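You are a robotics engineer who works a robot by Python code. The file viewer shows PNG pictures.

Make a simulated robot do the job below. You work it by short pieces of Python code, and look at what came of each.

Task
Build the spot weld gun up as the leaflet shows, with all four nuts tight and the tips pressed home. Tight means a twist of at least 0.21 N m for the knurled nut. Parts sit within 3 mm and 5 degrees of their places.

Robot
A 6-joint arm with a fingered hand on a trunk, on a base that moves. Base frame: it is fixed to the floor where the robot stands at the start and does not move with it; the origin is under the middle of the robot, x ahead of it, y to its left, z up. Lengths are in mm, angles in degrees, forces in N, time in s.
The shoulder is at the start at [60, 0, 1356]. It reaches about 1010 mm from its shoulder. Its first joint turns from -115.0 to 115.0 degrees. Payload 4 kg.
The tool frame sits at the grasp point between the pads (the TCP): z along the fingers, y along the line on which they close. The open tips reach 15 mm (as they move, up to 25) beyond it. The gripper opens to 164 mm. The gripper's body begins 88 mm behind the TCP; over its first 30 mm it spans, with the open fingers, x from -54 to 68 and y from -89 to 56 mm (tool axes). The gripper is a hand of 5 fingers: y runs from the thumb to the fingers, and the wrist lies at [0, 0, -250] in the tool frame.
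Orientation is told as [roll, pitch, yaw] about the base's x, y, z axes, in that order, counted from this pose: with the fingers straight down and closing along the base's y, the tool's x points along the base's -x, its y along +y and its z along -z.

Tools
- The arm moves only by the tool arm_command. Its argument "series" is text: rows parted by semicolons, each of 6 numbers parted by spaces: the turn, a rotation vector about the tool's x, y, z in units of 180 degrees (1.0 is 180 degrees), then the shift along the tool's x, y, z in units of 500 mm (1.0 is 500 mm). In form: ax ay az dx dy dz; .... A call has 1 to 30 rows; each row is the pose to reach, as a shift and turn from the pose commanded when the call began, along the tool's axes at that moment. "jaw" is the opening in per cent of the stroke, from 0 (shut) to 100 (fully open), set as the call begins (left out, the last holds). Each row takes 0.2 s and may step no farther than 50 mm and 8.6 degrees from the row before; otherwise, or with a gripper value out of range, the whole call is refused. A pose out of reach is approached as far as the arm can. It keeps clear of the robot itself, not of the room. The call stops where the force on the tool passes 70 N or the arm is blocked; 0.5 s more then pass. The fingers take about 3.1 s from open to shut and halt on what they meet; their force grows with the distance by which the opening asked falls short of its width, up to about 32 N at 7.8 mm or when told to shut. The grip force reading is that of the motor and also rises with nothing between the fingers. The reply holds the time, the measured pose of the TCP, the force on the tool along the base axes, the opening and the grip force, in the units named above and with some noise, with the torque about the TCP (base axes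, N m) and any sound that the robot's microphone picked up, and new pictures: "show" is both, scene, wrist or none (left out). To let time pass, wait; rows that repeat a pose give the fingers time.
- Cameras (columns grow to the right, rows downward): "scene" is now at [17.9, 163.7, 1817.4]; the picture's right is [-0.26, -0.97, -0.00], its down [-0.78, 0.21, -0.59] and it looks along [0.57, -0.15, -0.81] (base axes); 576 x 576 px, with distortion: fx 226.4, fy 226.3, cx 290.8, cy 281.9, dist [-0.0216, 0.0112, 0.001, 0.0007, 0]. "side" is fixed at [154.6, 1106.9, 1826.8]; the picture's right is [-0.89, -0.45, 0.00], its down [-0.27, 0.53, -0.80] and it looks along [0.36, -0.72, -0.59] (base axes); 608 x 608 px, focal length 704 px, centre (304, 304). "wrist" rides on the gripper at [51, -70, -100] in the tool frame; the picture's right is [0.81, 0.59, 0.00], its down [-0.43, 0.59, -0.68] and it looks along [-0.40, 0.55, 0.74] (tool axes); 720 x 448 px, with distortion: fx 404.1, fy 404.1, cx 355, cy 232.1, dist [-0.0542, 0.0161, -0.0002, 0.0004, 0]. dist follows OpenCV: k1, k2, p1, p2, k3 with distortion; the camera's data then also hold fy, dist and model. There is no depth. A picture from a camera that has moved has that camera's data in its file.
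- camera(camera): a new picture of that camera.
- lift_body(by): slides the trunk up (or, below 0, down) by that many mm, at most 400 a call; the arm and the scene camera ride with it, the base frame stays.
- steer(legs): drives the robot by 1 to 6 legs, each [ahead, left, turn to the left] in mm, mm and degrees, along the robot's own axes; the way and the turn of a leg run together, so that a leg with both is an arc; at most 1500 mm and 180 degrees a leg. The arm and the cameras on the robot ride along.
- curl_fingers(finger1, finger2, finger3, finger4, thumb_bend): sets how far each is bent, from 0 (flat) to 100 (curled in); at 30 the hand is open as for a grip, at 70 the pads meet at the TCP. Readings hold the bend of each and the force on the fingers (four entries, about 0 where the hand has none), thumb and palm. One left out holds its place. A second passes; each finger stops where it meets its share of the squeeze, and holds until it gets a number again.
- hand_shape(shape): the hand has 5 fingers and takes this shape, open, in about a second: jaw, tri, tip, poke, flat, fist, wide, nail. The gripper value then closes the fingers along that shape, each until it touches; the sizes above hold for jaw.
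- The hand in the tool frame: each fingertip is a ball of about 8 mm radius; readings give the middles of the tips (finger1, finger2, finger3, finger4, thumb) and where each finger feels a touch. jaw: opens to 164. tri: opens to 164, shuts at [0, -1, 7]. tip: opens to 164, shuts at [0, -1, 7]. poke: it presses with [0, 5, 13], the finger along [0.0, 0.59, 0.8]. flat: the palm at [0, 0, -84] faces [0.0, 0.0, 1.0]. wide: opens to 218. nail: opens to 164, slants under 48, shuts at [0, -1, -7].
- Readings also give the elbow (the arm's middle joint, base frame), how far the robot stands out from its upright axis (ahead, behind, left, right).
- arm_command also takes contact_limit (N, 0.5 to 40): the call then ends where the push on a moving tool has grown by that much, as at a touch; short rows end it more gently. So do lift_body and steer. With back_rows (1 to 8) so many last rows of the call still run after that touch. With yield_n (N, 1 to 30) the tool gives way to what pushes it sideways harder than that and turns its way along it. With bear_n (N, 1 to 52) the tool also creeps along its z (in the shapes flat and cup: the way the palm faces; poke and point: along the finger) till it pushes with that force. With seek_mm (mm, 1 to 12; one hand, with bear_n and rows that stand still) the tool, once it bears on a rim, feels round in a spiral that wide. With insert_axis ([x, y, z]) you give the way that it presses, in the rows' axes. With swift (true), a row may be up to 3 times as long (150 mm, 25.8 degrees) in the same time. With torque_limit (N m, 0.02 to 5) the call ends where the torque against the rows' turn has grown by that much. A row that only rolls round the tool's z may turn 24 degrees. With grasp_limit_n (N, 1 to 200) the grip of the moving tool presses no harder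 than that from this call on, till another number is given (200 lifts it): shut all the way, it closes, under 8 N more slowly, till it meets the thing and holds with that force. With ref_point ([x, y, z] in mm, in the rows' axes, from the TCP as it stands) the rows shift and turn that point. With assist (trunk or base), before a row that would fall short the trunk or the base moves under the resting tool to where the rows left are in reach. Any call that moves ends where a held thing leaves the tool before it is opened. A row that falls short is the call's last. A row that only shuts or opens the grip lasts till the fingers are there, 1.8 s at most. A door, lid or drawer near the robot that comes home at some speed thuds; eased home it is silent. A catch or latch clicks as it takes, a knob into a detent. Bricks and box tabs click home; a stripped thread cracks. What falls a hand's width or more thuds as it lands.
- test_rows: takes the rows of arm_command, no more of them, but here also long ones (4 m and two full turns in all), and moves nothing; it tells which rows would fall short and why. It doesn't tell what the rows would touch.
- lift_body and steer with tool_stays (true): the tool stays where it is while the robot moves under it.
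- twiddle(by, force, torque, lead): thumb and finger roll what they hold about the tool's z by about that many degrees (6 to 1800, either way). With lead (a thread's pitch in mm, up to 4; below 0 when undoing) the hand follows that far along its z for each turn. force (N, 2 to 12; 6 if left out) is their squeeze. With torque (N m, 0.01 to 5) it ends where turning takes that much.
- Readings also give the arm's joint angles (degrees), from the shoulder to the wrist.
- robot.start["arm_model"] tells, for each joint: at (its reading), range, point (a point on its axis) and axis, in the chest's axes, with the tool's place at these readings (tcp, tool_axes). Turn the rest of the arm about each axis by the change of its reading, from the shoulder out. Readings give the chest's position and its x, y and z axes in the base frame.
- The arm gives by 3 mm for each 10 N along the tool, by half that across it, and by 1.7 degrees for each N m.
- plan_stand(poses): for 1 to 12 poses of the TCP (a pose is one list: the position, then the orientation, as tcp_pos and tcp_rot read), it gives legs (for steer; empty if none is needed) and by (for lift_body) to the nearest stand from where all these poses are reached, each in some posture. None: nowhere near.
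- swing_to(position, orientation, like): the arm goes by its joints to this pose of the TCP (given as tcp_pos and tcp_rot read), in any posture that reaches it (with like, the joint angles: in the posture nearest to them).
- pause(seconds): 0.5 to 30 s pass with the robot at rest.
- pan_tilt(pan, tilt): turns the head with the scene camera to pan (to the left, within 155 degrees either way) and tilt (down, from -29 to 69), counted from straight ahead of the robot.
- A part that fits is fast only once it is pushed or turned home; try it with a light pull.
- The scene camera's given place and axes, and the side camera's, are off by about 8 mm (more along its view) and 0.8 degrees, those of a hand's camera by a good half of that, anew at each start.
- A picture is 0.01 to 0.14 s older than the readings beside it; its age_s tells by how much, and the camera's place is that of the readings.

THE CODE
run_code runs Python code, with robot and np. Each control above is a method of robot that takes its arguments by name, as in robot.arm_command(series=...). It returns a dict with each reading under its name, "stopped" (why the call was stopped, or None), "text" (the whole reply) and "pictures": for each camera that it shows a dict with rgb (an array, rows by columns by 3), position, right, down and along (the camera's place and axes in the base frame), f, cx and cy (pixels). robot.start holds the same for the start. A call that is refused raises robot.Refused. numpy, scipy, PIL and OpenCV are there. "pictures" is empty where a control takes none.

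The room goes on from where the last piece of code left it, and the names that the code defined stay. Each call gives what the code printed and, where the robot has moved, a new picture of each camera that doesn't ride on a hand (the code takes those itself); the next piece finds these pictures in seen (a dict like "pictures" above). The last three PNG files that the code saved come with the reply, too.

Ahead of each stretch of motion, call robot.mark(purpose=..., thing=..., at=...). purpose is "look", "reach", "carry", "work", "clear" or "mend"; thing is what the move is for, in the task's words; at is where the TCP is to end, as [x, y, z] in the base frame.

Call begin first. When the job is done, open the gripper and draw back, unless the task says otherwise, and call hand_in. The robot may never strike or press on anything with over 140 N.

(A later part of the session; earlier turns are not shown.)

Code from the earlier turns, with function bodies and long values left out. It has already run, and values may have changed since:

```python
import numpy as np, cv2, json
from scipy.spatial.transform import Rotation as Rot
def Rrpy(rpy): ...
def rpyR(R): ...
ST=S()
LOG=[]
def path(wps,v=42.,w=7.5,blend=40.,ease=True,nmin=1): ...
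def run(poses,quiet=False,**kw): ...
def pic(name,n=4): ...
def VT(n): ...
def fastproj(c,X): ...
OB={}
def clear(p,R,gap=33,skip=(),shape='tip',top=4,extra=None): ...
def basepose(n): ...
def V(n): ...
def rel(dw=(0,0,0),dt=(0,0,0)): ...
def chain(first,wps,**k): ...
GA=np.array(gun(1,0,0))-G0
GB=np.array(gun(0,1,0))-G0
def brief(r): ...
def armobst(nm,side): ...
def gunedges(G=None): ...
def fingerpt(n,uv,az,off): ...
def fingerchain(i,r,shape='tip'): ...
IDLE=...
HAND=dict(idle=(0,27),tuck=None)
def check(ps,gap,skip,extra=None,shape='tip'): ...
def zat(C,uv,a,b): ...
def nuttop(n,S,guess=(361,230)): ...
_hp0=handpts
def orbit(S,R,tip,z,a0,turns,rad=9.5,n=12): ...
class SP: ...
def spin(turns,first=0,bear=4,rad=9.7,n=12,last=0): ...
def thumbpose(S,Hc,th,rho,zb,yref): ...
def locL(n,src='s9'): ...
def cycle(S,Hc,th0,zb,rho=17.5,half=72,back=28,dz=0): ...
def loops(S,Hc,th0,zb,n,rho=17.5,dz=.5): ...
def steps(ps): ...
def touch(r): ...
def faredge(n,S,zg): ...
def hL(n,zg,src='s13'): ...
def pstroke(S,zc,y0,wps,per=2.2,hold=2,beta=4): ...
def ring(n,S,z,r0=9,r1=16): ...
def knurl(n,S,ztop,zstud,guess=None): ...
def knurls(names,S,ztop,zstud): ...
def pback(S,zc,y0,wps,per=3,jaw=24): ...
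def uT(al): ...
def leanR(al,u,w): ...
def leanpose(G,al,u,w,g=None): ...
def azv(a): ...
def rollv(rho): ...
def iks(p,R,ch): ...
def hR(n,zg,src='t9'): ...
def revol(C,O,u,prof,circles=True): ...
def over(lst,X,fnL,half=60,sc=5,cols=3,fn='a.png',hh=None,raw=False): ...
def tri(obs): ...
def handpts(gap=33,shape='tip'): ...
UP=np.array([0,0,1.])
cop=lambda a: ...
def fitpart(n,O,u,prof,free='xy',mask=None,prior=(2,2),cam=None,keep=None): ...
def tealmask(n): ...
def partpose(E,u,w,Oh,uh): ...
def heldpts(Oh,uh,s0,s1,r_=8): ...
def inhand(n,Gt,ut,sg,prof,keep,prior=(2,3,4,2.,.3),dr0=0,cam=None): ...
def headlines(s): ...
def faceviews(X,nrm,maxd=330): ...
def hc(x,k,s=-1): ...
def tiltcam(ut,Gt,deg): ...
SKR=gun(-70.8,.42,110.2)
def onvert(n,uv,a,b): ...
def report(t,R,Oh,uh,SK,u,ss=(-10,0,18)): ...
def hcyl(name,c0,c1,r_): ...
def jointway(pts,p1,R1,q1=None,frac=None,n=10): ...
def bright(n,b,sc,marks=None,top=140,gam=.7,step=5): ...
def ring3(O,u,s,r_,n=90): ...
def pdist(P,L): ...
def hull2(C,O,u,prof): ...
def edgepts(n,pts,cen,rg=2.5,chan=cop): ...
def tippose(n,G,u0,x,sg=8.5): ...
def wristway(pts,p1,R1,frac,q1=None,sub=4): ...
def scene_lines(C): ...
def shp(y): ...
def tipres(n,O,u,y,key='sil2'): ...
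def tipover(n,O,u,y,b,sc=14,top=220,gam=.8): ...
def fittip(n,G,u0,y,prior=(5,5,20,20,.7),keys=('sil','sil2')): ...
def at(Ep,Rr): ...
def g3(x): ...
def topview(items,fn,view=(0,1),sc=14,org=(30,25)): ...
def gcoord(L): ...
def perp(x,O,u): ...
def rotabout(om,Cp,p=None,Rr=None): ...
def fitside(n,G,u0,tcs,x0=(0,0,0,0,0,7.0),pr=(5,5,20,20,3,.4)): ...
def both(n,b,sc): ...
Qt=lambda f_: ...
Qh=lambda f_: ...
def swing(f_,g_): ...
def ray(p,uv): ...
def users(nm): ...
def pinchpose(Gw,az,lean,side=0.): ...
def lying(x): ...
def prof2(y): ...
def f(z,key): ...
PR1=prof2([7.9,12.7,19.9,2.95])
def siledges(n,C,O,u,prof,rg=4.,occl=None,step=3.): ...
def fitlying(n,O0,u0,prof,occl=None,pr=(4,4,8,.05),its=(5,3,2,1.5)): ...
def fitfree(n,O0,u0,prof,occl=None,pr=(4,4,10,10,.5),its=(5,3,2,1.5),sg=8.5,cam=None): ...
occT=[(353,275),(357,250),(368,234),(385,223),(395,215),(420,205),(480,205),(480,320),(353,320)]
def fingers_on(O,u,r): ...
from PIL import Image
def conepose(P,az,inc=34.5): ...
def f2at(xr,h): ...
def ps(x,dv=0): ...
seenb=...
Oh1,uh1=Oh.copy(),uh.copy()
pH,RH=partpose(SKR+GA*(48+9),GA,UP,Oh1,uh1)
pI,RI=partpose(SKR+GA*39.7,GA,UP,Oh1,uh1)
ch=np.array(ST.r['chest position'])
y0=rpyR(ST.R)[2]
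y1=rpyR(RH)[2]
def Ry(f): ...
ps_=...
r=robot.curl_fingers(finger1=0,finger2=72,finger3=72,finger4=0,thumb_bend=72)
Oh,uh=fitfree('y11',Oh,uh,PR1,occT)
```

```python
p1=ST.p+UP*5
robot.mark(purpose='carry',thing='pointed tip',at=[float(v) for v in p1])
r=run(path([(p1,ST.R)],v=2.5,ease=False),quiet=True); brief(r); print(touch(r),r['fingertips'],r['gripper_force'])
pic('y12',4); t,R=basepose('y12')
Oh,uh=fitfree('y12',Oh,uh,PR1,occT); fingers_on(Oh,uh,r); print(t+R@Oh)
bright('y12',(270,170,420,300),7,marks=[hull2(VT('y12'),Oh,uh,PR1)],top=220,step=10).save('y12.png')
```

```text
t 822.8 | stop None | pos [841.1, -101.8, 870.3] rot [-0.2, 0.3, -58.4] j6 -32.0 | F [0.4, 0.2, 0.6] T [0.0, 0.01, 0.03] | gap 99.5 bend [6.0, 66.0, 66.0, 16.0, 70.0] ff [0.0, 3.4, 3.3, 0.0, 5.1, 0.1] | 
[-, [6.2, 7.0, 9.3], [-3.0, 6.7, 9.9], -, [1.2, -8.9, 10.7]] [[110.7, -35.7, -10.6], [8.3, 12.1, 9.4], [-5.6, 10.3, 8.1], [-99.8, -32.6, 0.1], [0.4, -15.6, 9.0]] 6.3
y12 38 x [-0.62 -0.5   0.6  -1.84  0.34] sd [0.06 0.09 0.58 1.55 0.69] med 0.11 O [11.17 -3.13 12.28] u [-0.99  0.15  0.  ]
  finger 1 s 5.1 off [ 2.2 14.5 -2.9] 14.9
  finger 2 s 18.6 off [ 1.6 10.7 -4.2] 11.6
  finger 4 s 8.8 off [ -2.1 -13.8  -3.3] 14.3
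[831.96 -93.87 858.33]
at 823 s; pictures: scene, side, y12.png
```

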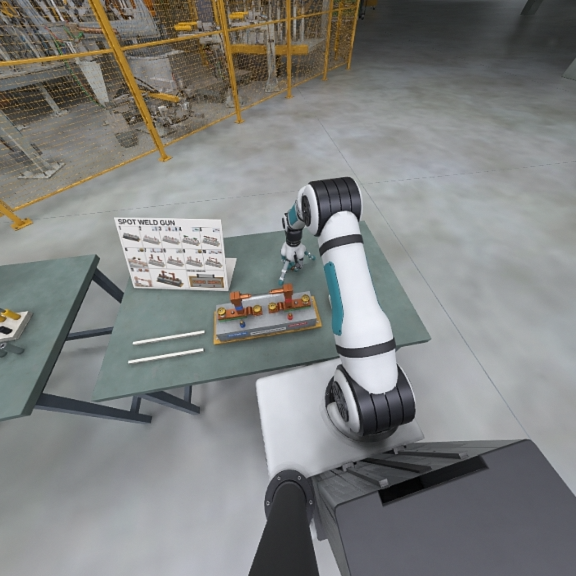

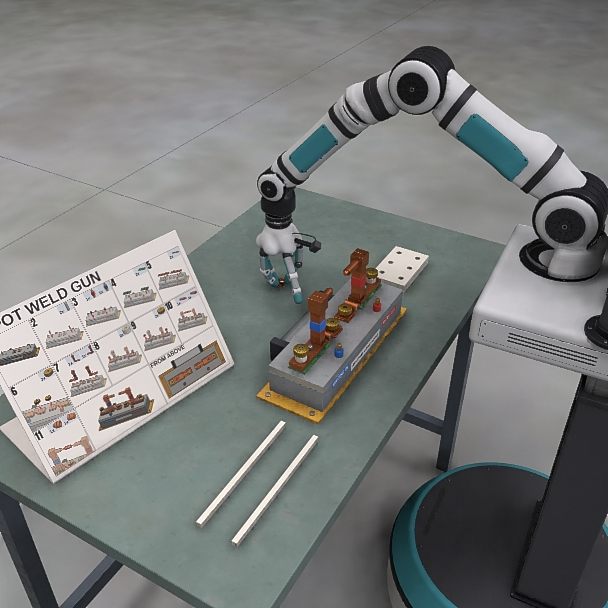

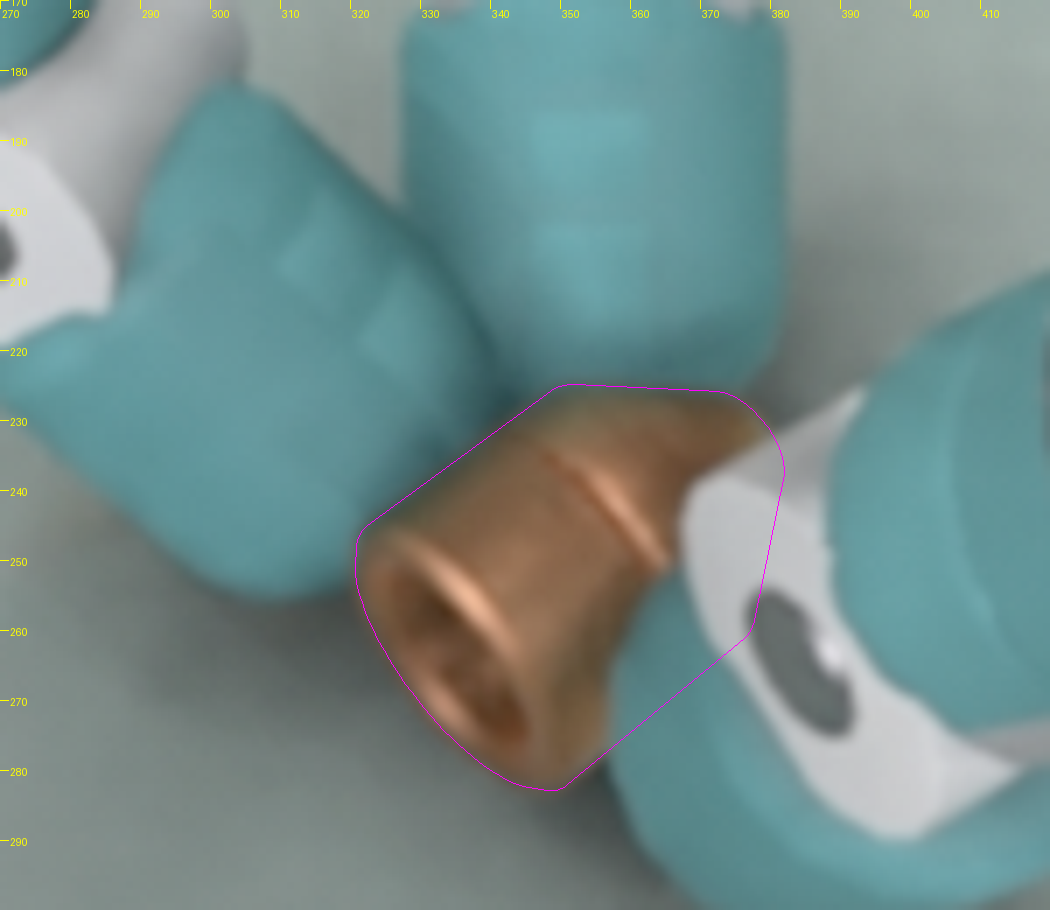

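```python
robot.mark(purpose='mend',thing='pointed tip',at=[float(v) for v in ST.p])
r=run([(ST.p,ST.R)]*2,quiet=True,jaw=19); brief(r); print(touch(r),r['fingertips'],r['gripper_force'])
pic('y13',6); t,R=basepose('y13')
O0=t+R@Oh; O0[2]=858.1; u0=R@uh; u0[2]=0; u0/=np.linalg.norm(u0)
O,u=fitlying('y13',O0,u0,PR1,occT,pr=(4,4,20,.05),its=(7,5,3,2,1.5)); print('tool',(O-t)@R,u@R)
bright('y13',(270,170,420,300),7,marks=[hull2(V('y13'),O,u,PR1)],top=220,step=10).save('y13.png')
Image.fromarray(V('w11')['rgb']).resize((1440,896),Image.LANCZOS).save('w11.png')
```

```text
t 824.8 | stop None | pos [841.0, -101.9, 870.4] rot [-0.2, 0.3, -58.4] j6 -32.0 | F [0.12, 0.06, -0.17] T [0.02, -0.01, 0.02] | gap 31.1 bend [0.0, 63.0, 62.0, 0.0, 62.0] ff [0.0, 0.0, 0.1, 0.0, 0.0, 0.0] | 
 [[112.7, -37.3, -11.4], [14.0, 19.3, 7.4], [-14.0, 19.0, 6.8], [-111.4, -36.3, -9.7], [0.4, -24.9, 5.9]] 0.2
y13 39 x [-1.03 -0.05 -1.08 -0.01] sd [0.06 0.09 0.8  0.05] med 0.3
tool [12.2  -3.14 12.59] [-0.99  0.13 -0.01]
at 825 s; pictures: scene, side, y13.png, w11.png
```

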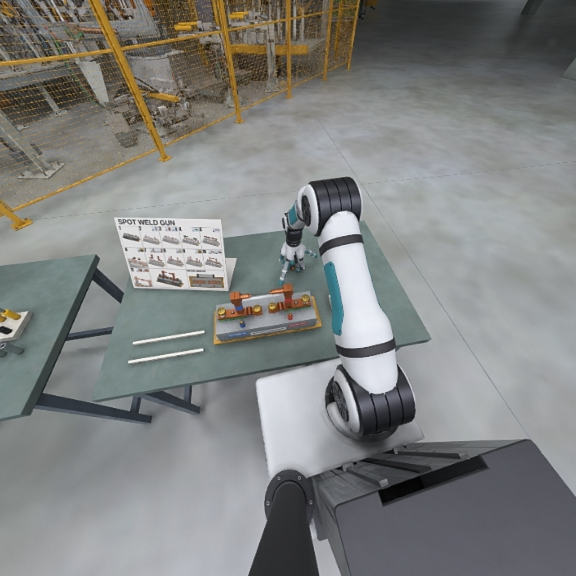

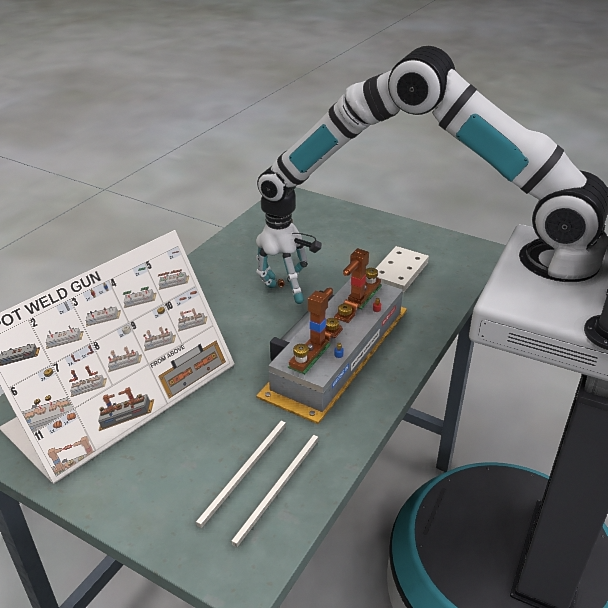

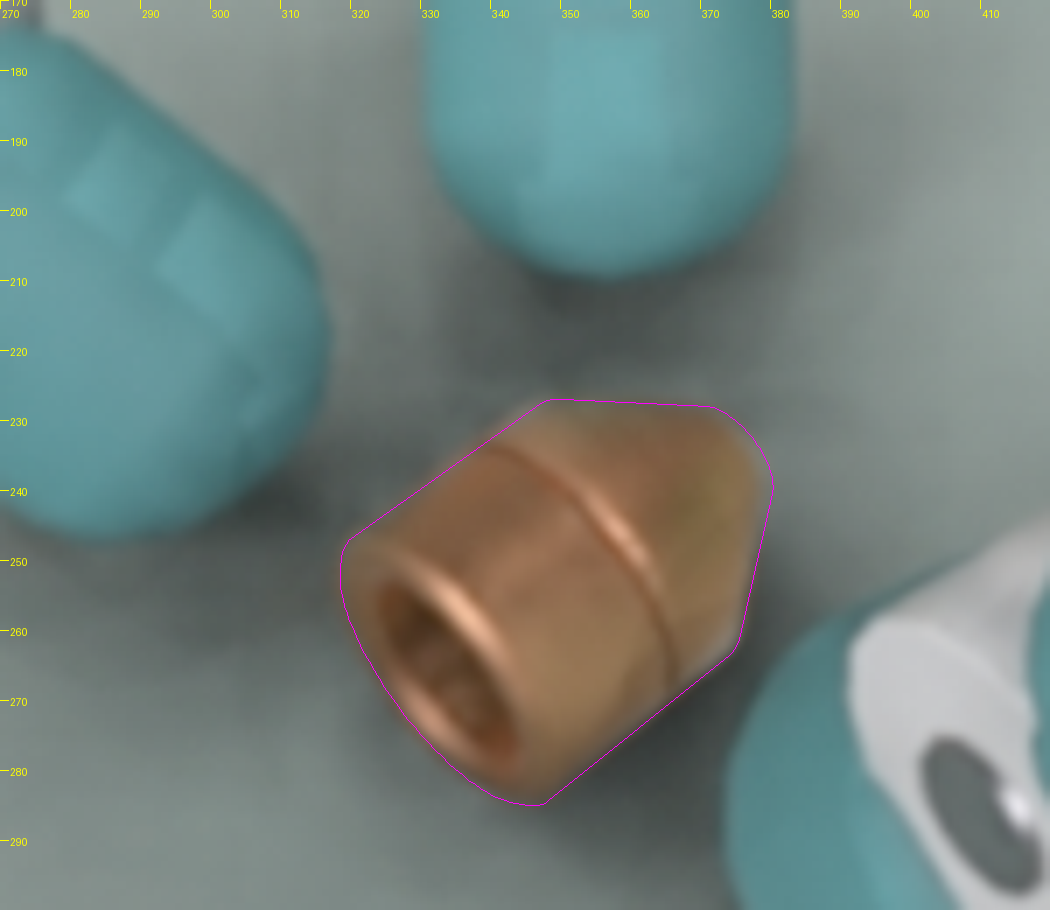

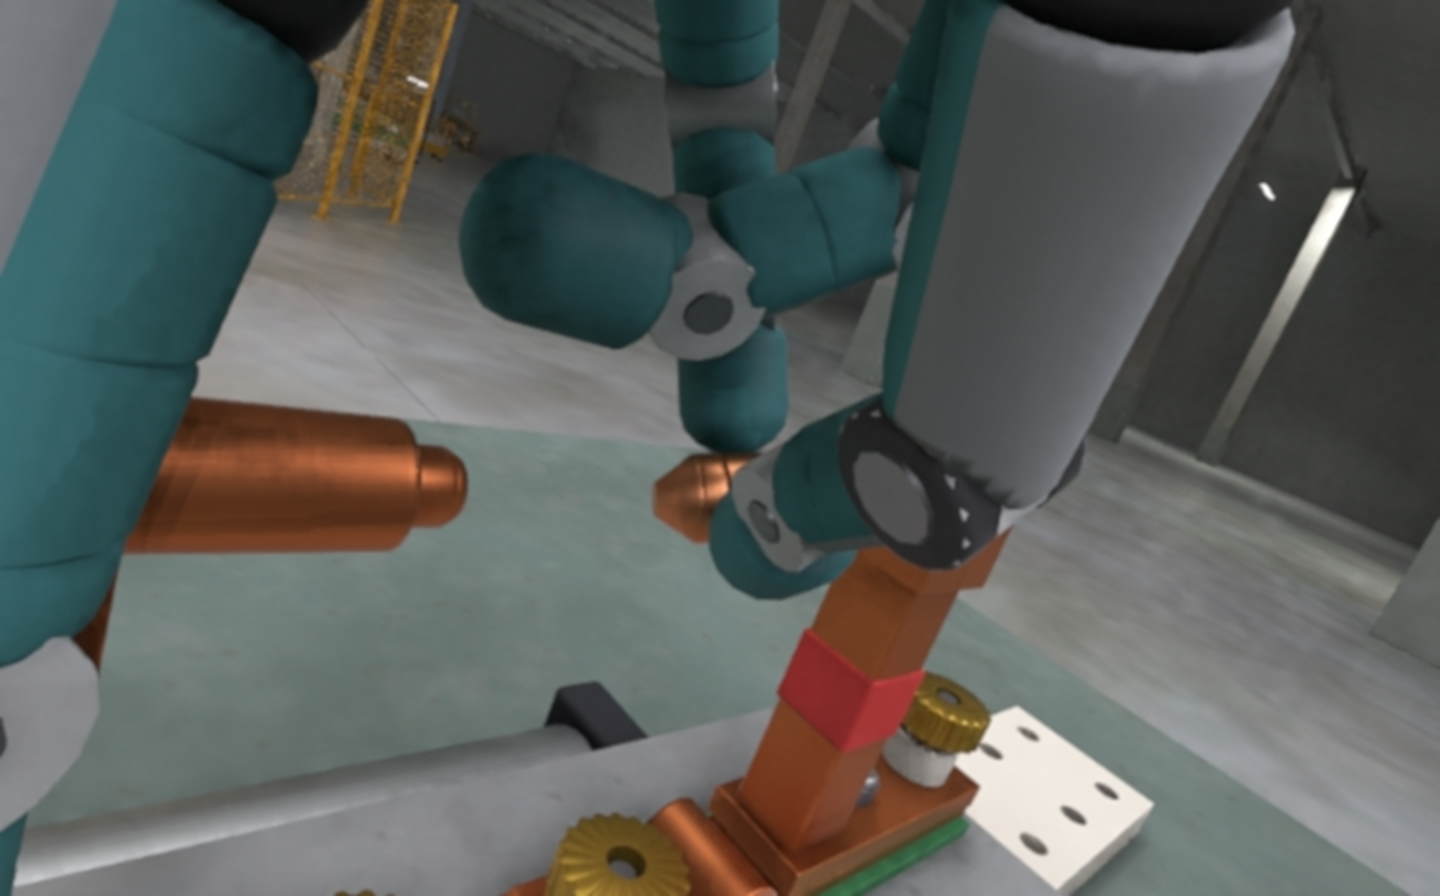

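```python
Ot=(O-t)@R; ut=u@R; dyaw=np.degrees(np.arctan2(ut[1],-ut[0])); print(dyaw)
G=Ot+ut*8.3     # point of the axis that is to lie at the thumb
for sg in(1,-1):
    Rn=Rot.from_rotvec(UP*np.radians(sg*dyaw)).as_matrix()@ST.R
    if abs(((ST.R@ut)@Rn)[1])<.02: break
pg=ST.p+ST.R@G-Rn@np.array([0,-3.1,0]); pg[2]=ST.p[2]-5.0
print(pg,rpyR(Rn))
robot.mark(purpose='reach',thing='pointed tip',at=[float(v) for v in pg])
r=run(path([(pg+UP*1.5,Rn),(pg,Rn)],v=3,w=3.5,blend=2),quiet=True); brief(r); print(touch(r))
pic('y14',6); t,R=basepose('y14')
O,u=fitlying('y14',O,u,PR1,occT,pr=(4,4,20,.05),its=(5,3,2,1.5)); print('tool',(O-t)@R,u@R)
fitfree('y14',(O-t)@R,u@R,PR1,occT)
```

```text
7.456139996838821
[839.7  -98.03 865.2 ] [  0.     0.3  -50.95]
t 825.9 | stop None | pos [839.1, -96.9, 867.1] rot [-0.2, -0.1, -50.9] j6 -38.4 | F [0.2, 0.1, 0.4] T [0.0, -0.04, 0.01] | gap 31.1 bend [0.0, 63.0, 62.0, 0.0, 62.0] ff [0.0, 0.0, 0.0, 0.1, 0.0, 0.0] | 

y14 31 x [ 0.32  0.03  0.21 -0.  ] sd [0.06 0.08 0.74 0.05] med 0.11
tool [ 7.38 -4.13  8.45] [-1.  0.  0.]
y14 31 x [ 0.02 -0.02  0.33 -0.22  0.29] sd [0.08 0.1  0.7  1.82 0.77] med 0.13 O [ 7.29 -3.99  8.73] u [-1.    0.01 -0.01]
at 826 s; pictures: scene, side
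```

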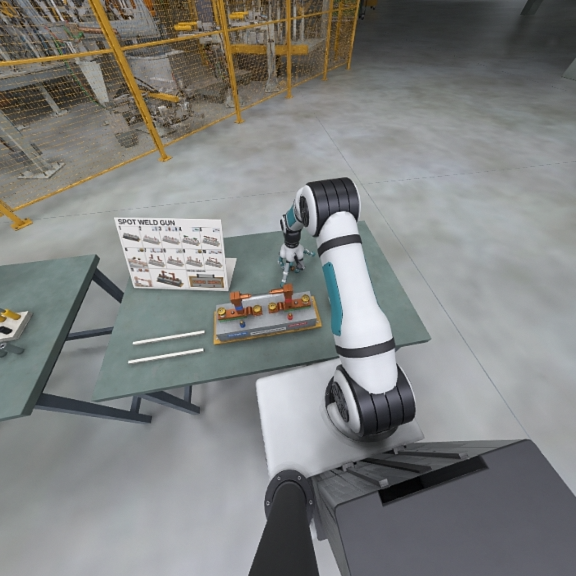

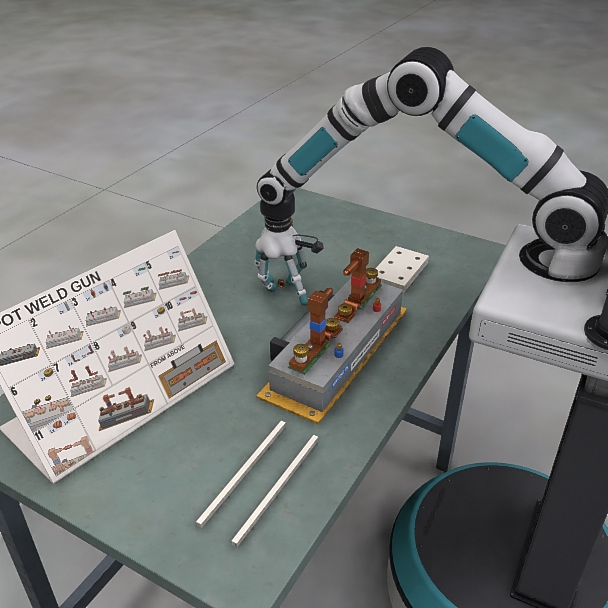

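```python
pg=rel(dt=(-1.0,-.8,.8))
robot.mark(purpose='reach',thing='pointed tip',at=[float(v) for v in pg])
r=run([(pg,ST.R)]*10,quiet=True,jaw=0,grasp_limit_n=18); brief(r); print(touch(r),r['fingertips'],r['gripper_force'])
pic('y15',6); t,R=basepose('y15')
Oh,uh=fitfree('y15',np.array([8.3,-3,8.]),np.array([-1.,0,0]),PR1,occT); fingers_on(Oh,uh,r)
bright('y15',(270,170,420,300),7,marks=[hull2(VT('y15'),Oh,uh,PR1)],top=220,step=10).save('y15.png')
```

```text
t 828.3 | stop None | pos [839.7, -98.1, 864.7] rot [-0.3, -0.1, -51.1] j6 -38.4 | F [0.19, 0.06, 1.97] T [-0.01, 0.0, 0.02] | gap 15.0 bend [23.0, 69.0, 68.0, 19.0, 66.0] ff [0.1, 8.6, 10.4, 0.0, 16.7, 0.0] | 
[-, [4.8, 5.4, 5.5], [-4.3, 5.3, 6.2], -, [-0.2, -9.7, 6.2]] [[94.0, -29.3, 2.4], [6.9, 9.5, 5.2], [-7.1, 10.3, 6.0], [-98.7, -32.2, 0.8], [0.1, -15.4, 5.7]] 17.9
y15 35 x [ 0.86  0.25  5.59 12.56  0.05] sd [0.06 0.1  0.61 2.14 0.45] med 0.11 O [ 7.82 -3.98  6.42] u [-0.97  0.2   0.13]
  finger 1 s 3.4 off [ 2.4 12.8 -1.6] 13.1
  finger 2 s 17.3 off [ 1.9 10.9 -2.6] 11.3
  finger 4 s 5.2 off [ -2.7 -12.4  -1.4] 12.8
at 828 s; pictures: scene, side, y15.png
```

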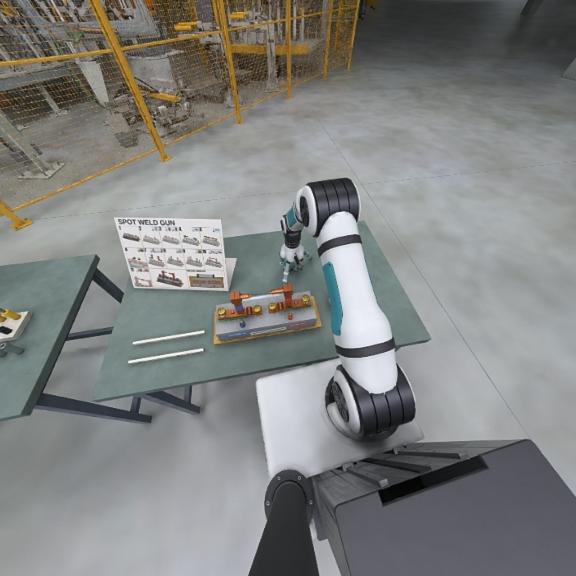

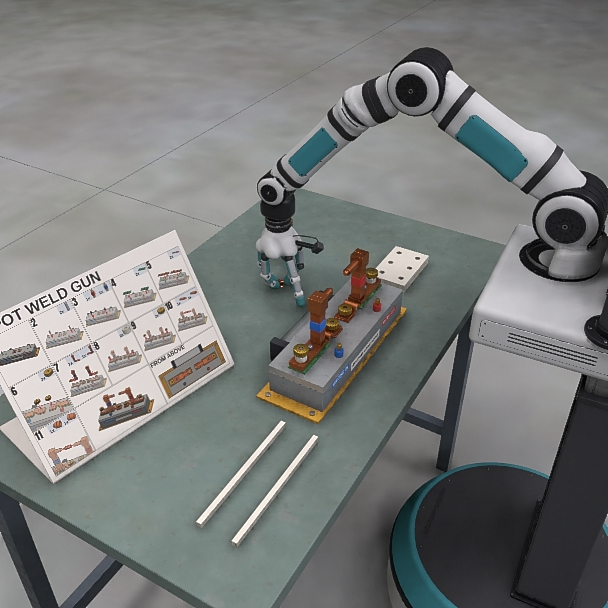

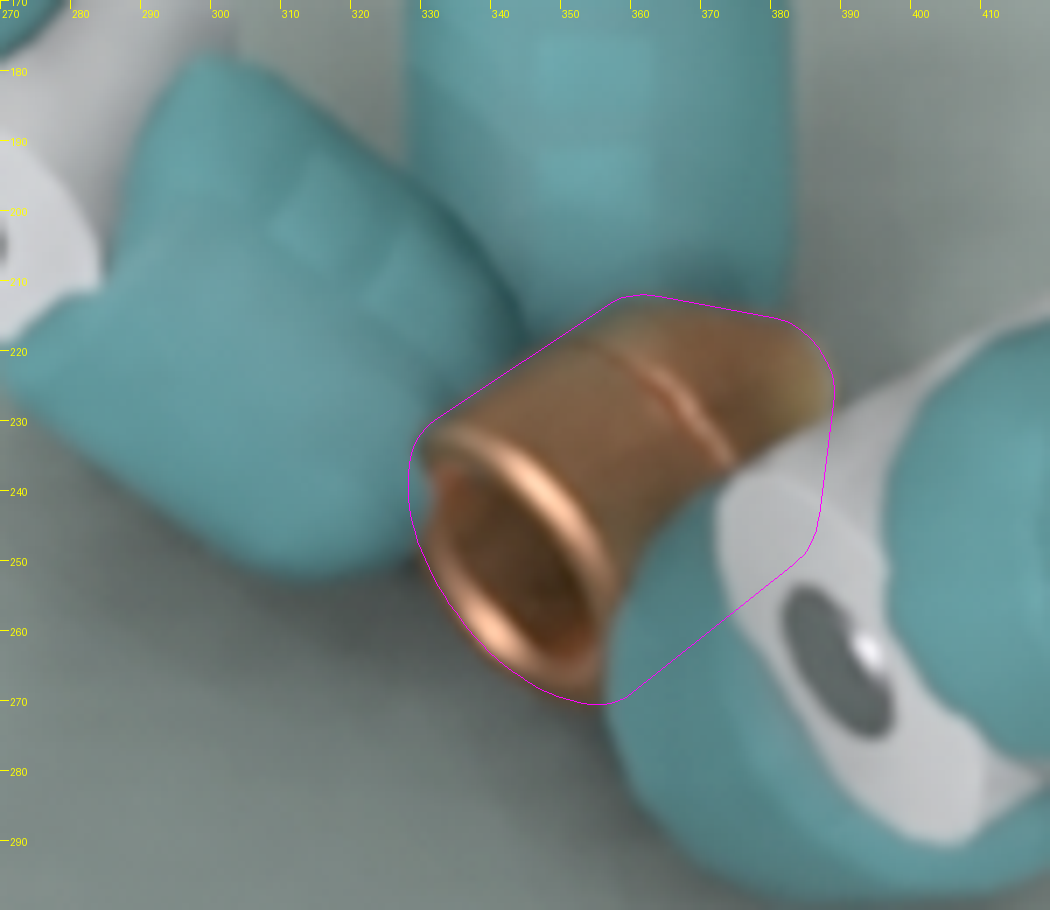

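```python
prev=None
for l in LOG:
    if l.get('shape') in('tip','tri','nail') and max(l['finger forces'][1:3])>2.5 and l['finger forces'][4]>2.5:
        key=(l['bend'][0]//4,l['bend'][3]//4)
        if key!=prev: print(l['t'],l['shape'],l['bend'],l['finger_gap'],l['finger forces'],l['gripper_force'])
        prev=key
    else: prev=None
```

```text
22.2 tip [12.0, 69.0, 69.0, 12.0, 68.0] 8.6 [0.0, 15.4, 15.0, 0.1, 24.0, 0.1] 24.7
25.6 tip [17.0, 69.0, 70.0, 27.0, 68.0] 8.7 [0.0, 16.3, 12.5, 0.0, 23.9, 0.0] 24.6
42.5 tip [12.0, 69.0, 68.0, 13.0, 68.0] 7.2 [0.0, 14.9, 14.9, 0.0, 24.0, 0.0] 25.1
47.0 tip [23.0, 69.0, 68.0, 27.0, 68.0] 7.7 [0.0, 15.0, 14.9, 0.0, 23.1, 0.1] 24.8
64.7 tip [9.0, 67.0, 67.0, 10.0, 66.0] 12.9 [0.0, 10.4, 11.0, 0.0, 16.8, 0.0] 17.4
68.8 tip [27.0, 68.0, 68.0, 27.0, 66.0] 15.1 [0.0, 14.3, 13.6, 0.0, 22.2, 0.0] 25.7
84.9 tip [13.0, 68.0, 67.0, 13.0, 67.0] 13.1 [0.0, 14.9, 15.6, 0.0, 23.6, 0.0] 24.9
89.4 tip [27.0, 68.0, 67.0, 21.0, 66.0] 13.5 [0.1, 13.6, 16.3, 0.0, 22.7, 0.0] 24.6
108.9 nail [13.0, 66.0, 66.0, 13.0, 55.0] 37.3 [1.7, 2.7, 2.9, 1.4, 6.0, 0.0] 5.2
133.1 nail [11.0, 65.0, 65.0, 12.0, 55.0] 39.5 [2.4, 2.4, 2.6, 2.4, 4.6, 0.0] 5.3
139.7 nail [23.0, 65.0, 65.0, 24.0, 55.0] 38.2 [0.0, 3.1, 2.1, 0.0, 5.5, 0.1] 4.9
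146.1 nail [23.0, 65.0, 65.0, 22.0, 55.0] 38.6 [0.0, 2.8, 2.6, 1.5, 5.8, 0.0] 4.8
157.1 tip [14.0, 65.0, 64.0, 16.0, 62.0] 29.9 [0.0, 9.5, 10.1, 0.1, 19.8, 0.0] 19.8
158.4 tip [27.0, 65.0, 65.0, 20.0, 63.0] 29.2 [0.1, 10.4, 11.1, 0.1, 21.4, 0.1] 19.5
173.2 tip [27.0, 64.0, 64.0, 19.0, 62.0] 29.2 [0.0, 10.6, 12.2, 0.1, 22.9, 0.1] 20.2
182.4 tip [0.0, 62.0, 62.0, 0.0, 63.0] 30.5 [0.0, 3.2, 3.6, 0.1, 7.1, 0.0] 19.5
183.7 tip [27.0, 64.0, 64.0, 24.0, 63.0] 30.8 [0.0, 10.1, 11.2, 0.0, 21.2, 0.0] 20.3
205.2 tip [11.0, 65.0, 65.0, 11.0, 64.0] 22.1 [0.0, 3.3, 5.0, 0.1, 7.5, 0.1] 8.5
208.7 tip [13.0, 65.0, 64.0, 11.0, 64.0] 20.8 [0.0, 4.5, 6.4, 0.0, 9.0, 0.0] 8.3
211.6 tip [21.0, 66.0, 64.0, 27.0, 65.0] 19.9 [0.0, 4.4, 7.4, 0.0, 10.1, 0.1] 8.2
302.5 tip [15.0, 65.0, 64.0, 16.0, 65.0] 20.0 [0.0, 8.8, 10.3, 0.1, 15.1, 0.1] 15.3
316.4 tip [23.0, 65.0, 66.0, 22.0, 64.0] 22.6 [0.1, 19.6, 17.5, 0.1, 29.7, 0.0] 31.7
331.3 tip [25.0, 65.0, 64.0, 25.0, 65.0] 23.4 [0.0, 3.9, 5.0, 0.0, 7.3, 0.0] 8.4
393.5 tip [20.0, 65.0, 64.0, 25.0, 64.0] 23.6 [0.0, 17.0, 19.5, 0.1, 29.2, 0.0] 32.1
407.0 tip [26.0, 65.0, 65.0, 24.0, 63.0] 28.5 [0.0, 13.4, 10.8, 0.1, 33.5, 0.0] 22.5
432.1 tip [19.0, 65.0, 65.0, 18.0, 63.0] 29.2 [0.1, 15.2, 16.9, 0.0, 46.8, 0.0] 31.3
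435.4 tip [25.0, 66.0, 65.0, 27.0, 63.0] 28.3 [0.0, 16.0, 17.6, 0.0, 53.0, 0.0] 32.1
452.3 tip [15.0, 66.0, 66.0, 17.0, 66.0] 15.6 [0.0, 5.3, 5.7, 0.0, 6.6, 0.1] 6.2
456.7 tip [25.0, 66.0, 66.0, 20.0, 67.0] 15.0 [0.0, 4.2, 4.2, 0.1, 6.1, 0.0] 5.9
471.9 tip [19.0, 65.0, 65.0, 19.0, 66.0] 17.2 [0.1, 4.8, 3.0, 0.1, 5.3, 0.1] 6.3
477.3 tip [25.0, 66.0, 66.0, 27.0, 66.0] 18.5 [0.0, 3.2, 3.1, 0.0, 4.7, 0.1] 6.2
497.1 tip [27.0, 66.0, 65.0, 27.0, 64.0] 22.2 [0.1, 2.9, 6.7, 0.0, 9.2, 0.0] 8.3
561.4 tip [27.0, 65.0, 65.0, 17.0, 64.0] 23.0 [0.0, 18.8, 16.7, 0.0, 28.2, 0.0] 32.0
572.4 tip [10.0, 64.0, 66.0, 8.0, 64.0] 21.8 [0.1, 11.8, 9.5, 0.0, 17.3, 0.0] 23.3
575.9 tip [27.0, 65.0, 67.0, 21.0, 64.0] 22.3 [0.1, 20.6, 15.6, 0.0, 36.1, 0.0] 32.1
589.1 tip [10.0, 65.0, 64.0, 9.0, 65.0] 22.7 [0.0, 4.6, 4.4, 0.1, 7.5, 0.0] 7.9
591.0 tip [27.0, 65.0, 64.0, 27.0, 65.0] 22.9 [0.1, 4.9, 4.2, 0.0, 7.2, 0.0] 8.5
647.6 tip [20.0, 65.0, 66.0, 26.0, 64.0] 23.9 [0.1, 17.8, 16.5, 0.0, 29.1, 0.0] 32.4
657.5 tip [20.0, 64.0, 66.0, 27.0, 65.0] 20.4 [0.1, 19.9, 17.8, 0.0, 31.4, 0.0] 31.8
669.8 tip [17.0, 64.0, 66.0, 26.0, 65.0] 21.3 [0.1, 18.0, 17.1, 0.1, 31.3, 0.1] 32.1
820.2 tip [0.0, 68.0, 68.0, 0.0, 65.0] 14.9 [0.1, 1.6, 3.2, 0.0, 2.9, 0.0] 16.1
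828.3 tip [23.0, 69.0, 68.0, 19.0, 66.0] 15.0 [0.1, 8.6, 10.4, 0.0, 16.7, 0.0] 17.9
at 828 s; pictures: none, as the robot has not moved
```

```python
robot.mark(purpose='reach',thing='pointed tip',at=[float(v) for v in ST.p])
r=robot.curl_fingers(finger1=0); ST.r=r; brief(r); print(touch(r),r['fingertips'],r['gripper_force'])
pic('y16',6); t,R=basepose('y16')
Oh,uh=fitfree('y16',Oh,uh,PR1,occT); fingers_on(Oh,uh,r)
bright('y16',(270,170,420,300),7,marks=[hull2(VT('y16'),Oh,uh,PR1),fastproj(VT('y16'),ring3(Oh,uh,0,6))],top=220,step=10).save('y16.png')
```

```text
t 829.2 | stop None | pos [839.6, -98.2, 864.7] rot [-0.3, -0.1, -51.1] j6 -38.4 | F [0.26, -0.25, 0.51] T [-0.03, -0.02, 0.02] | gap 96.4 bend [10.0, 69.0, 68.0, 19.0, 66.0] ff [0.0, 8.7, 9.8, 0.0, 16.3, 0.1] | 
[-, [6.1, 5.3, 4.8], [-3.9, 5.2, 6.1], -, [0.5, -9.8, 6.4]] [[109.1, -34.9, -7.9], [6.5, 10.5, 5.3], [-6.6, 11.1, 6.2], [-98.7, -32.2, 0.8], [0.1, -15.4, 5.7]] 17.5
y16 33 x [-0.01 -0.01 -0.08 -1.78 -0.04] sd [0.07 0.1  0.65 2.15 0.44] med 0.13 O [ 7.89 -3.86  6.62] u [-0.98  0.18  0.1 ]
  finger 1 s 3.8 off [ 2.3 13.7 -1.7] 14.0
  finger 2 s 16.8 off [ 2.  11.9 -2.1] 12.3
  finger 4 s 5.5 off [ -2.5 -12.5  -1.5] 12.8
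at 829 s; pictures: scene, side, y16.png
```

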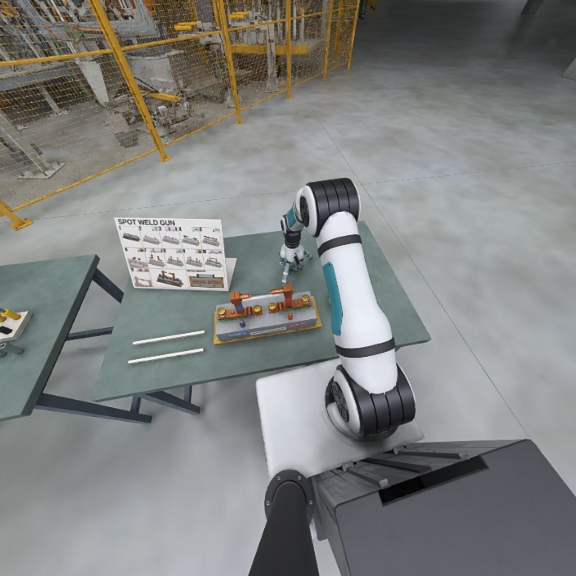

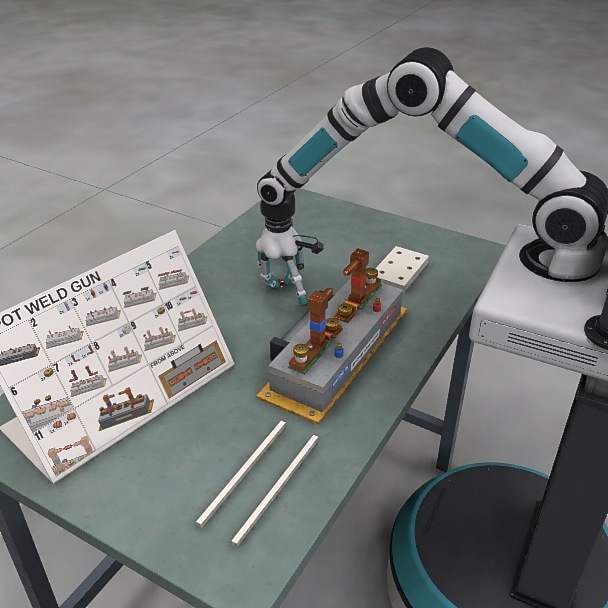

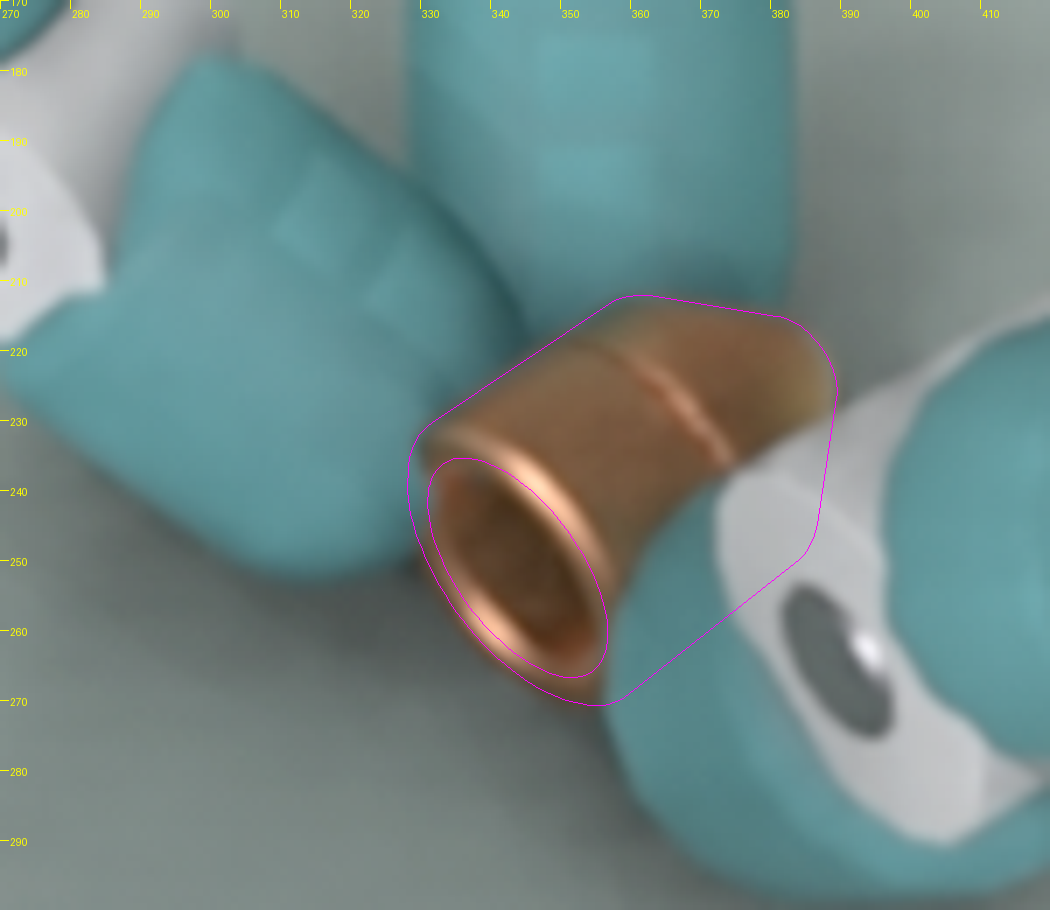

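```python
_hpA=handpts
def handpts(gap=33,shape='tip'):
    if shape!='tipf': return _hpA(gap,shape)
    sv=HAND['idle']; HAND['idle']=(HAND['b1'],); H1,n1=_hp0(gap,'tip'); HAND['idle']=(HAND['b4'],); H4,n4=_hp0(gap,'tip'); HAND['idle']=sv
    k=[i for i,n in enumerate(n1) if n!='f4']; j=[i for i,n in enumerate(n4) if n=='f4']
    return np.r_[H1[k],H4[j]],[n1[i] for i in k]+['f4']*len(j)
HAND['b1']=0; HAND['b4']=18
Oh1,uh1=Oh.copy(),uh.copy()
for rho in (-25,-12,0,12,25):
    out=[]
    for s in (56,48,39.7):
        p_,R_=partpose(SKR+GA*s,GA,rollv(rho),Oh1,uh1); out.append(clear(p_,R_,14,('shankR',),'tipf',2))
    print(rho,rpyR(R_),out)
pH,RH=partpose(SKR+GA*55,GA,UP,Oh1,uh1); print(pH,rpyR(RH))
y0=rpyR(ST.R)[2]; y1=rpyR(RH)[2]
def Ry(f): return Rrpy([0,0,y0+(y1-y0)*f])
ps_=path([(ST.p+UP*16,ST.R)],v=8,ease=False)
ps_=chain(ps_,[(ST.p+np.array([-10,10,70]),Ry(.12)),(np.array([790,-55,1040.]),Ry(.45)),(np.array([700,5,1100.]),Ry(.82)),(pH+UP*55+GB*14,RH),(pH+UP*20+GB*4,RH),(pH,RH)],blend=40)
check(ps_,14,('table',),extra=heldpts(Oh1,uh1,0,20),shape='tipf'); print(steps(ps_))
```

```text
-25 [-23.88  -9.52  79.54] [[(10.6, 'aRhead', 'f1'), (18.8, 'shankL', 'f3')], [(17.4, 'aRhead', 'f1'), (22.3, 'aLhead', 'f4')], [(22.4, 'aLhead', 'f4'), (24.5, 'aRhead', 'f1')]]
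-12 [-10.87  -7.67  77.59] [[(10.1, 'aRhead', 'f1'), (18.2, 'shankL', 'f3')], [(17.1, 'aRhead', 'f1'), (23.1, 'aLhead', 'f4')], [(23.2, 'aLhead', 'f4'), (24.3, 'aRhead', 'f1')]]
0 [ 1.04 -5.62 76.2 ] [[(9.1, 'aRhead', 'f1'), (17.4, 'shankL', 'f3')], [(16.1, 'aRhead', 'f1'), (23.8, 'shankL', 'f3')], [(23.4, 'aRhead', 'f1'), (25.0, 'aLhead', 'f4')]]
12 [12.86 -3.33 75.28] [[(8.0, 'aRhead', 'f1'), (17.0, 'shankL', 'f3')], [(15.0, 'aRhead', 'f1'), (23.5, 'shankL', 'f3')], [(22.1, 'aRhead', 'f1'), (27.6, 'aLhead', 'f4')]]
25 [25.59 -0.7  74.83] [[(7.8, 'aRhead', 'f1'), (17.0, 'shankL', 'f3')], [(14.5, 'aRhead', 'f1'), (23.6, 'shankL', 'f3')], [(21.4, 'aRhead', 'f1'), (28.0, 'aLhead', 'f4')]]
[ 611.93   51.27 1040.61] [ 1.04 -5.62 76.2 ]
22 rows [(1.9, 'shankR', 'f2', 21), (9.9, 'aRhead', 'f1', 21), (9.9, 'aircyl', 'f1', 3), (18.2, 'shankL', 'f3', 21), (24.8, 'aLhead', 'f4', 21)] | ik True min [ -19.    4.    0.   86.    0.   43. -153.] max [ -0.  52.   0. 128.   8.  56. -39.]
7.18435844139488
at 829 s; pictures: none, as the robot has not moved
```

```python
pH,RH=partpose(SKR+GA*56,GA,UP,Oh1,uh1)
ps_=path([(ST.p+UP*16,ST.R)],v=8,ease=False)
ps_=chain(ps_,[(ST.p+np.array([-2,4,75]),Ry(.08)),(np.array([795,-55,1040.]),Ry(.45)),(np.array([700,5,1100.]),Ry(.82)),(pH+UP*55+GB*14,RH),(pH+UP*20+GB*4,RH),(pH,RH)],blend=40)
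check(ps_,14,('table',),extra=heldpts(Oh1,uh1,0,20),shape='tipf')
robot.mark(purpose='carry',thing='pointed tip',at=[float(v) for v in pH])
r=run(ps_[:-4],quiet=True); brief(r); print(r['fingertips'])
if r['stopped'] is None and r['bend'][0]<5:
    pic('z0',4)
    r=run(path([(pH+UP*20+GB*4,RH),(pH,RH)],v=14,blend=10),quiet=True); brief(r)
    pic('z1',8); Image.fromarray(V('z1')['rgb']).resize((1440,896),Image.LANCZOS).save('z1.png')
else:
    pic('z0',4); Image.fromarray(V('z0')['rgb']).resize((1440,896),Image.LANCZOS).save('z0.png')
```

```text
22 rows [(2.7, 'shankR', 'f2', 21), (9.1, 'aRhead', 'f1', 21), (16.0, 'aircyl', 'f1', 3), (17.4, 'shankL', 'f3', 21), (24.8, 'aLhead', 'f4', 21)] | ik True min [ -19.    4.    0.   86.    0.   43. -153.] max [ -0.  52.   0. 128.   8.  56. -39.]
t 833.3 | stop None | pos [676.7, 20.6, 1098.2] rot [0.4, -1.5, 60.3] j6 -136.5 | F [-0.3, -0.2, 0.1] T [-0.05, 0.0, 0.0] | gap 98.9 bend [7.0, 69.0, 68.0, 19.0, 66.0] ff [0.1, 8.5, 9.8, 0.0, 15.5, 0.1] | 
[[110.6, -36.3, -9.4], [6.8, 9.8, 5.0], [-6.6, 11.1, 6.2], [-98.7, -32.2, 0.8], [0.1, -15.4, 5.7]]
at 833 s; pictures: scene, side, z0.png
```

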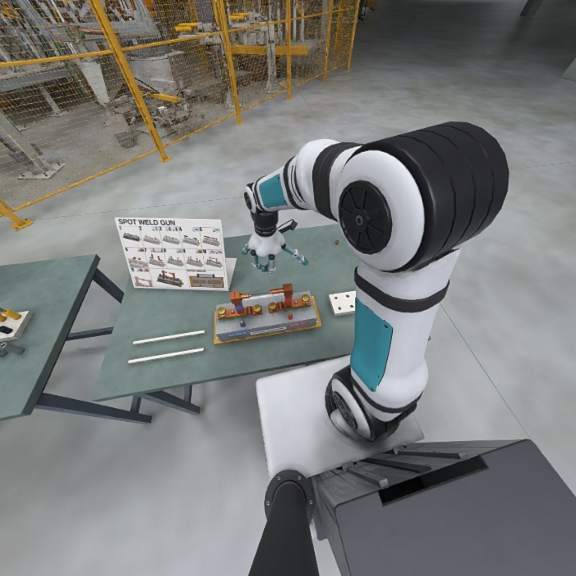

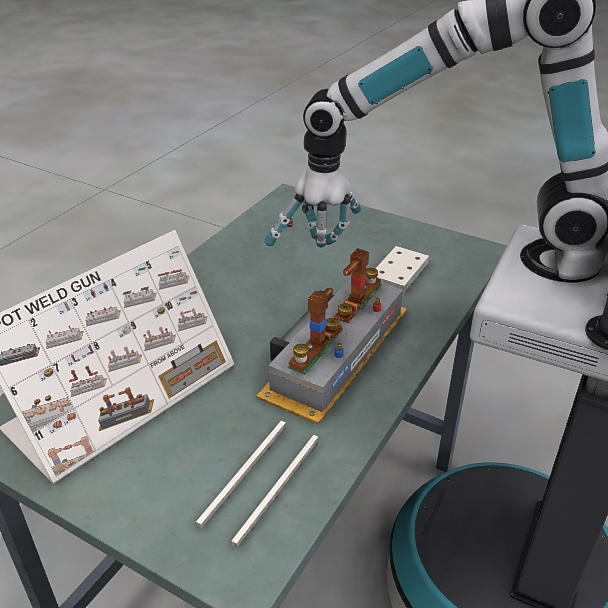

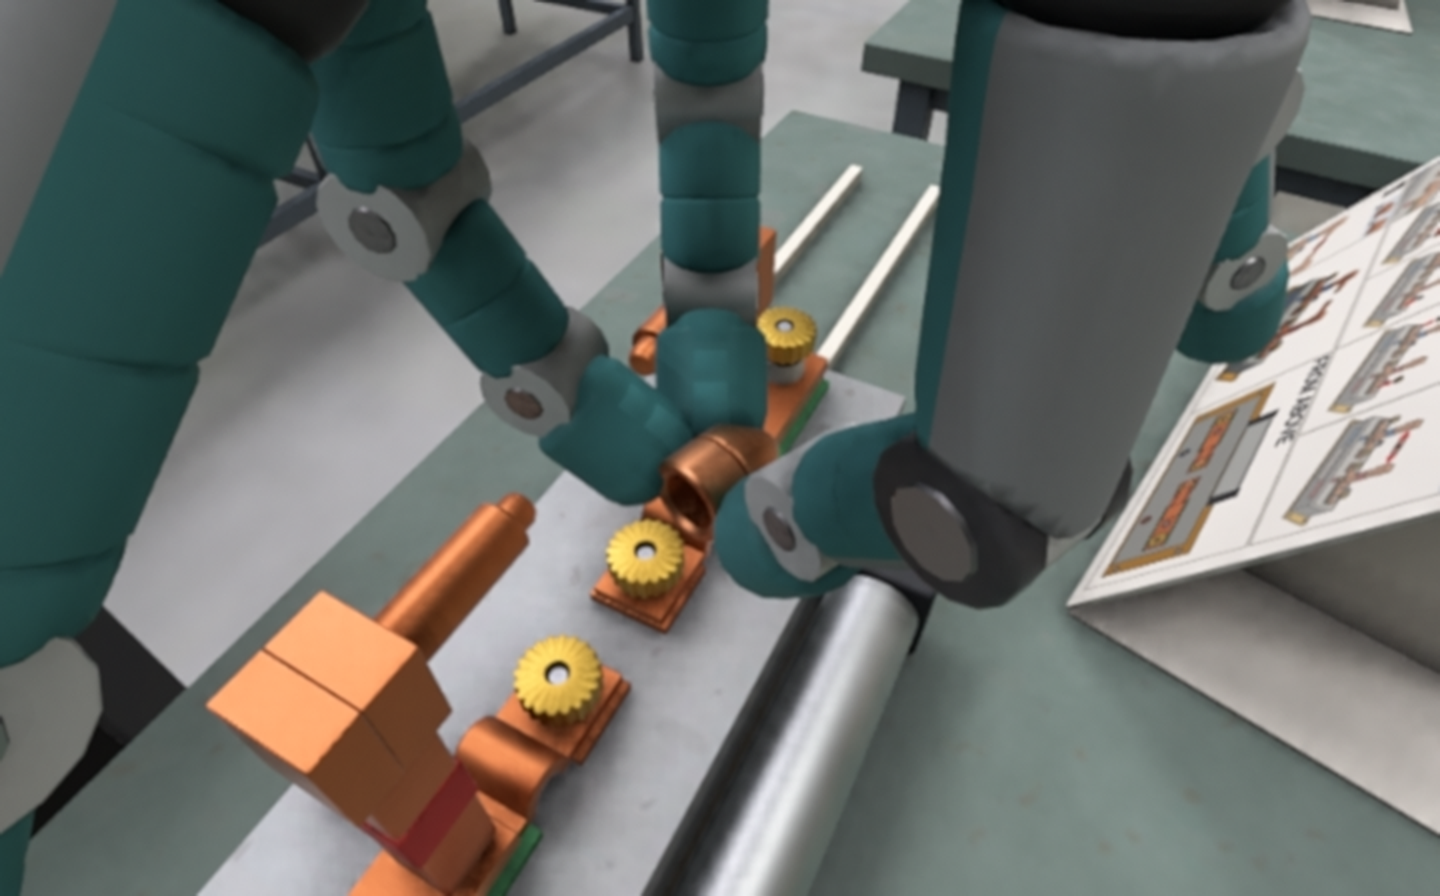

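```python
HAND['b1']=8
pH,RH=partpose(SKR+GA*55,GA,UP,Oh1,uh1)
ps1=path([(pH+UP*50+GB*16,RH),(pH+UP*26+GB*4,RH)],v=30,blend=24)
check(ps1+[(pH,RH)],14,('table',),extra=heldpts(Oh1,uh1,0,20),shape='tipf')
robot.mark(purpose='carry',thing='pointed tip',at=[float(v) for v in pH])
r=run(ps1,quiet=True); brief(r); pic('z1',8)
r=run(path([(pH,RH)],v=10),quiet=True,contact_limit=3); brief(r)
pic('z2',8)
Image.fromarray(V('z1')['rgb']).resize((1440,896),Image.LANCZOS).save('z1.png');Image.fromarray(V('z2')['rgb']).resize((1440,896),Image.LANCZOS).save('z2.png')
```

```text
5 rows [(2.3, 'shankR', 'f2', 4), (4.1, 'aRhead', 'f1', 4), (18.2, 'shankL', 'f3', 4), (20.9, 'aRpost', 'f1', 4), (34.8, 'aLhead', 'f4', 4)] | ik True min [ -19.    5.    0.  117.    3.   43. -153.] max [ -15.    9.    0.  128.    8.   54. -140.]
t 834.6 | stop None | pos [614.1, 51.9, 1067.1] rot [0.9, -5.3, 76.0] j6 -151.5 | F [-0.4, 0.0, 0.5] T [-0.04, -0.01, 0.01] | gap 98.9 bend [7.0, 69.0, 68.0, 19.0, 66.0] ff [0.1, 8.7, 9.9, 0.0, 15.6, 0.1] | 
t 836.3 | stop None | pos [610.6, 54.3, 1041.1] rot [1.0, -5.3, 75.9] j6 -151.9 | F [0.6, 0.2, -0.3] T [0.01, -0.02, 0.01] | gap 98.9 bend [7.0, 69.0, 68.0, 19.0, 66.0] ff [0.0, 8.7, 9.9, 0.0, 15.6, 0.1] |
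at 836 s; pictures: scene, side, z1.png, z2.png
```

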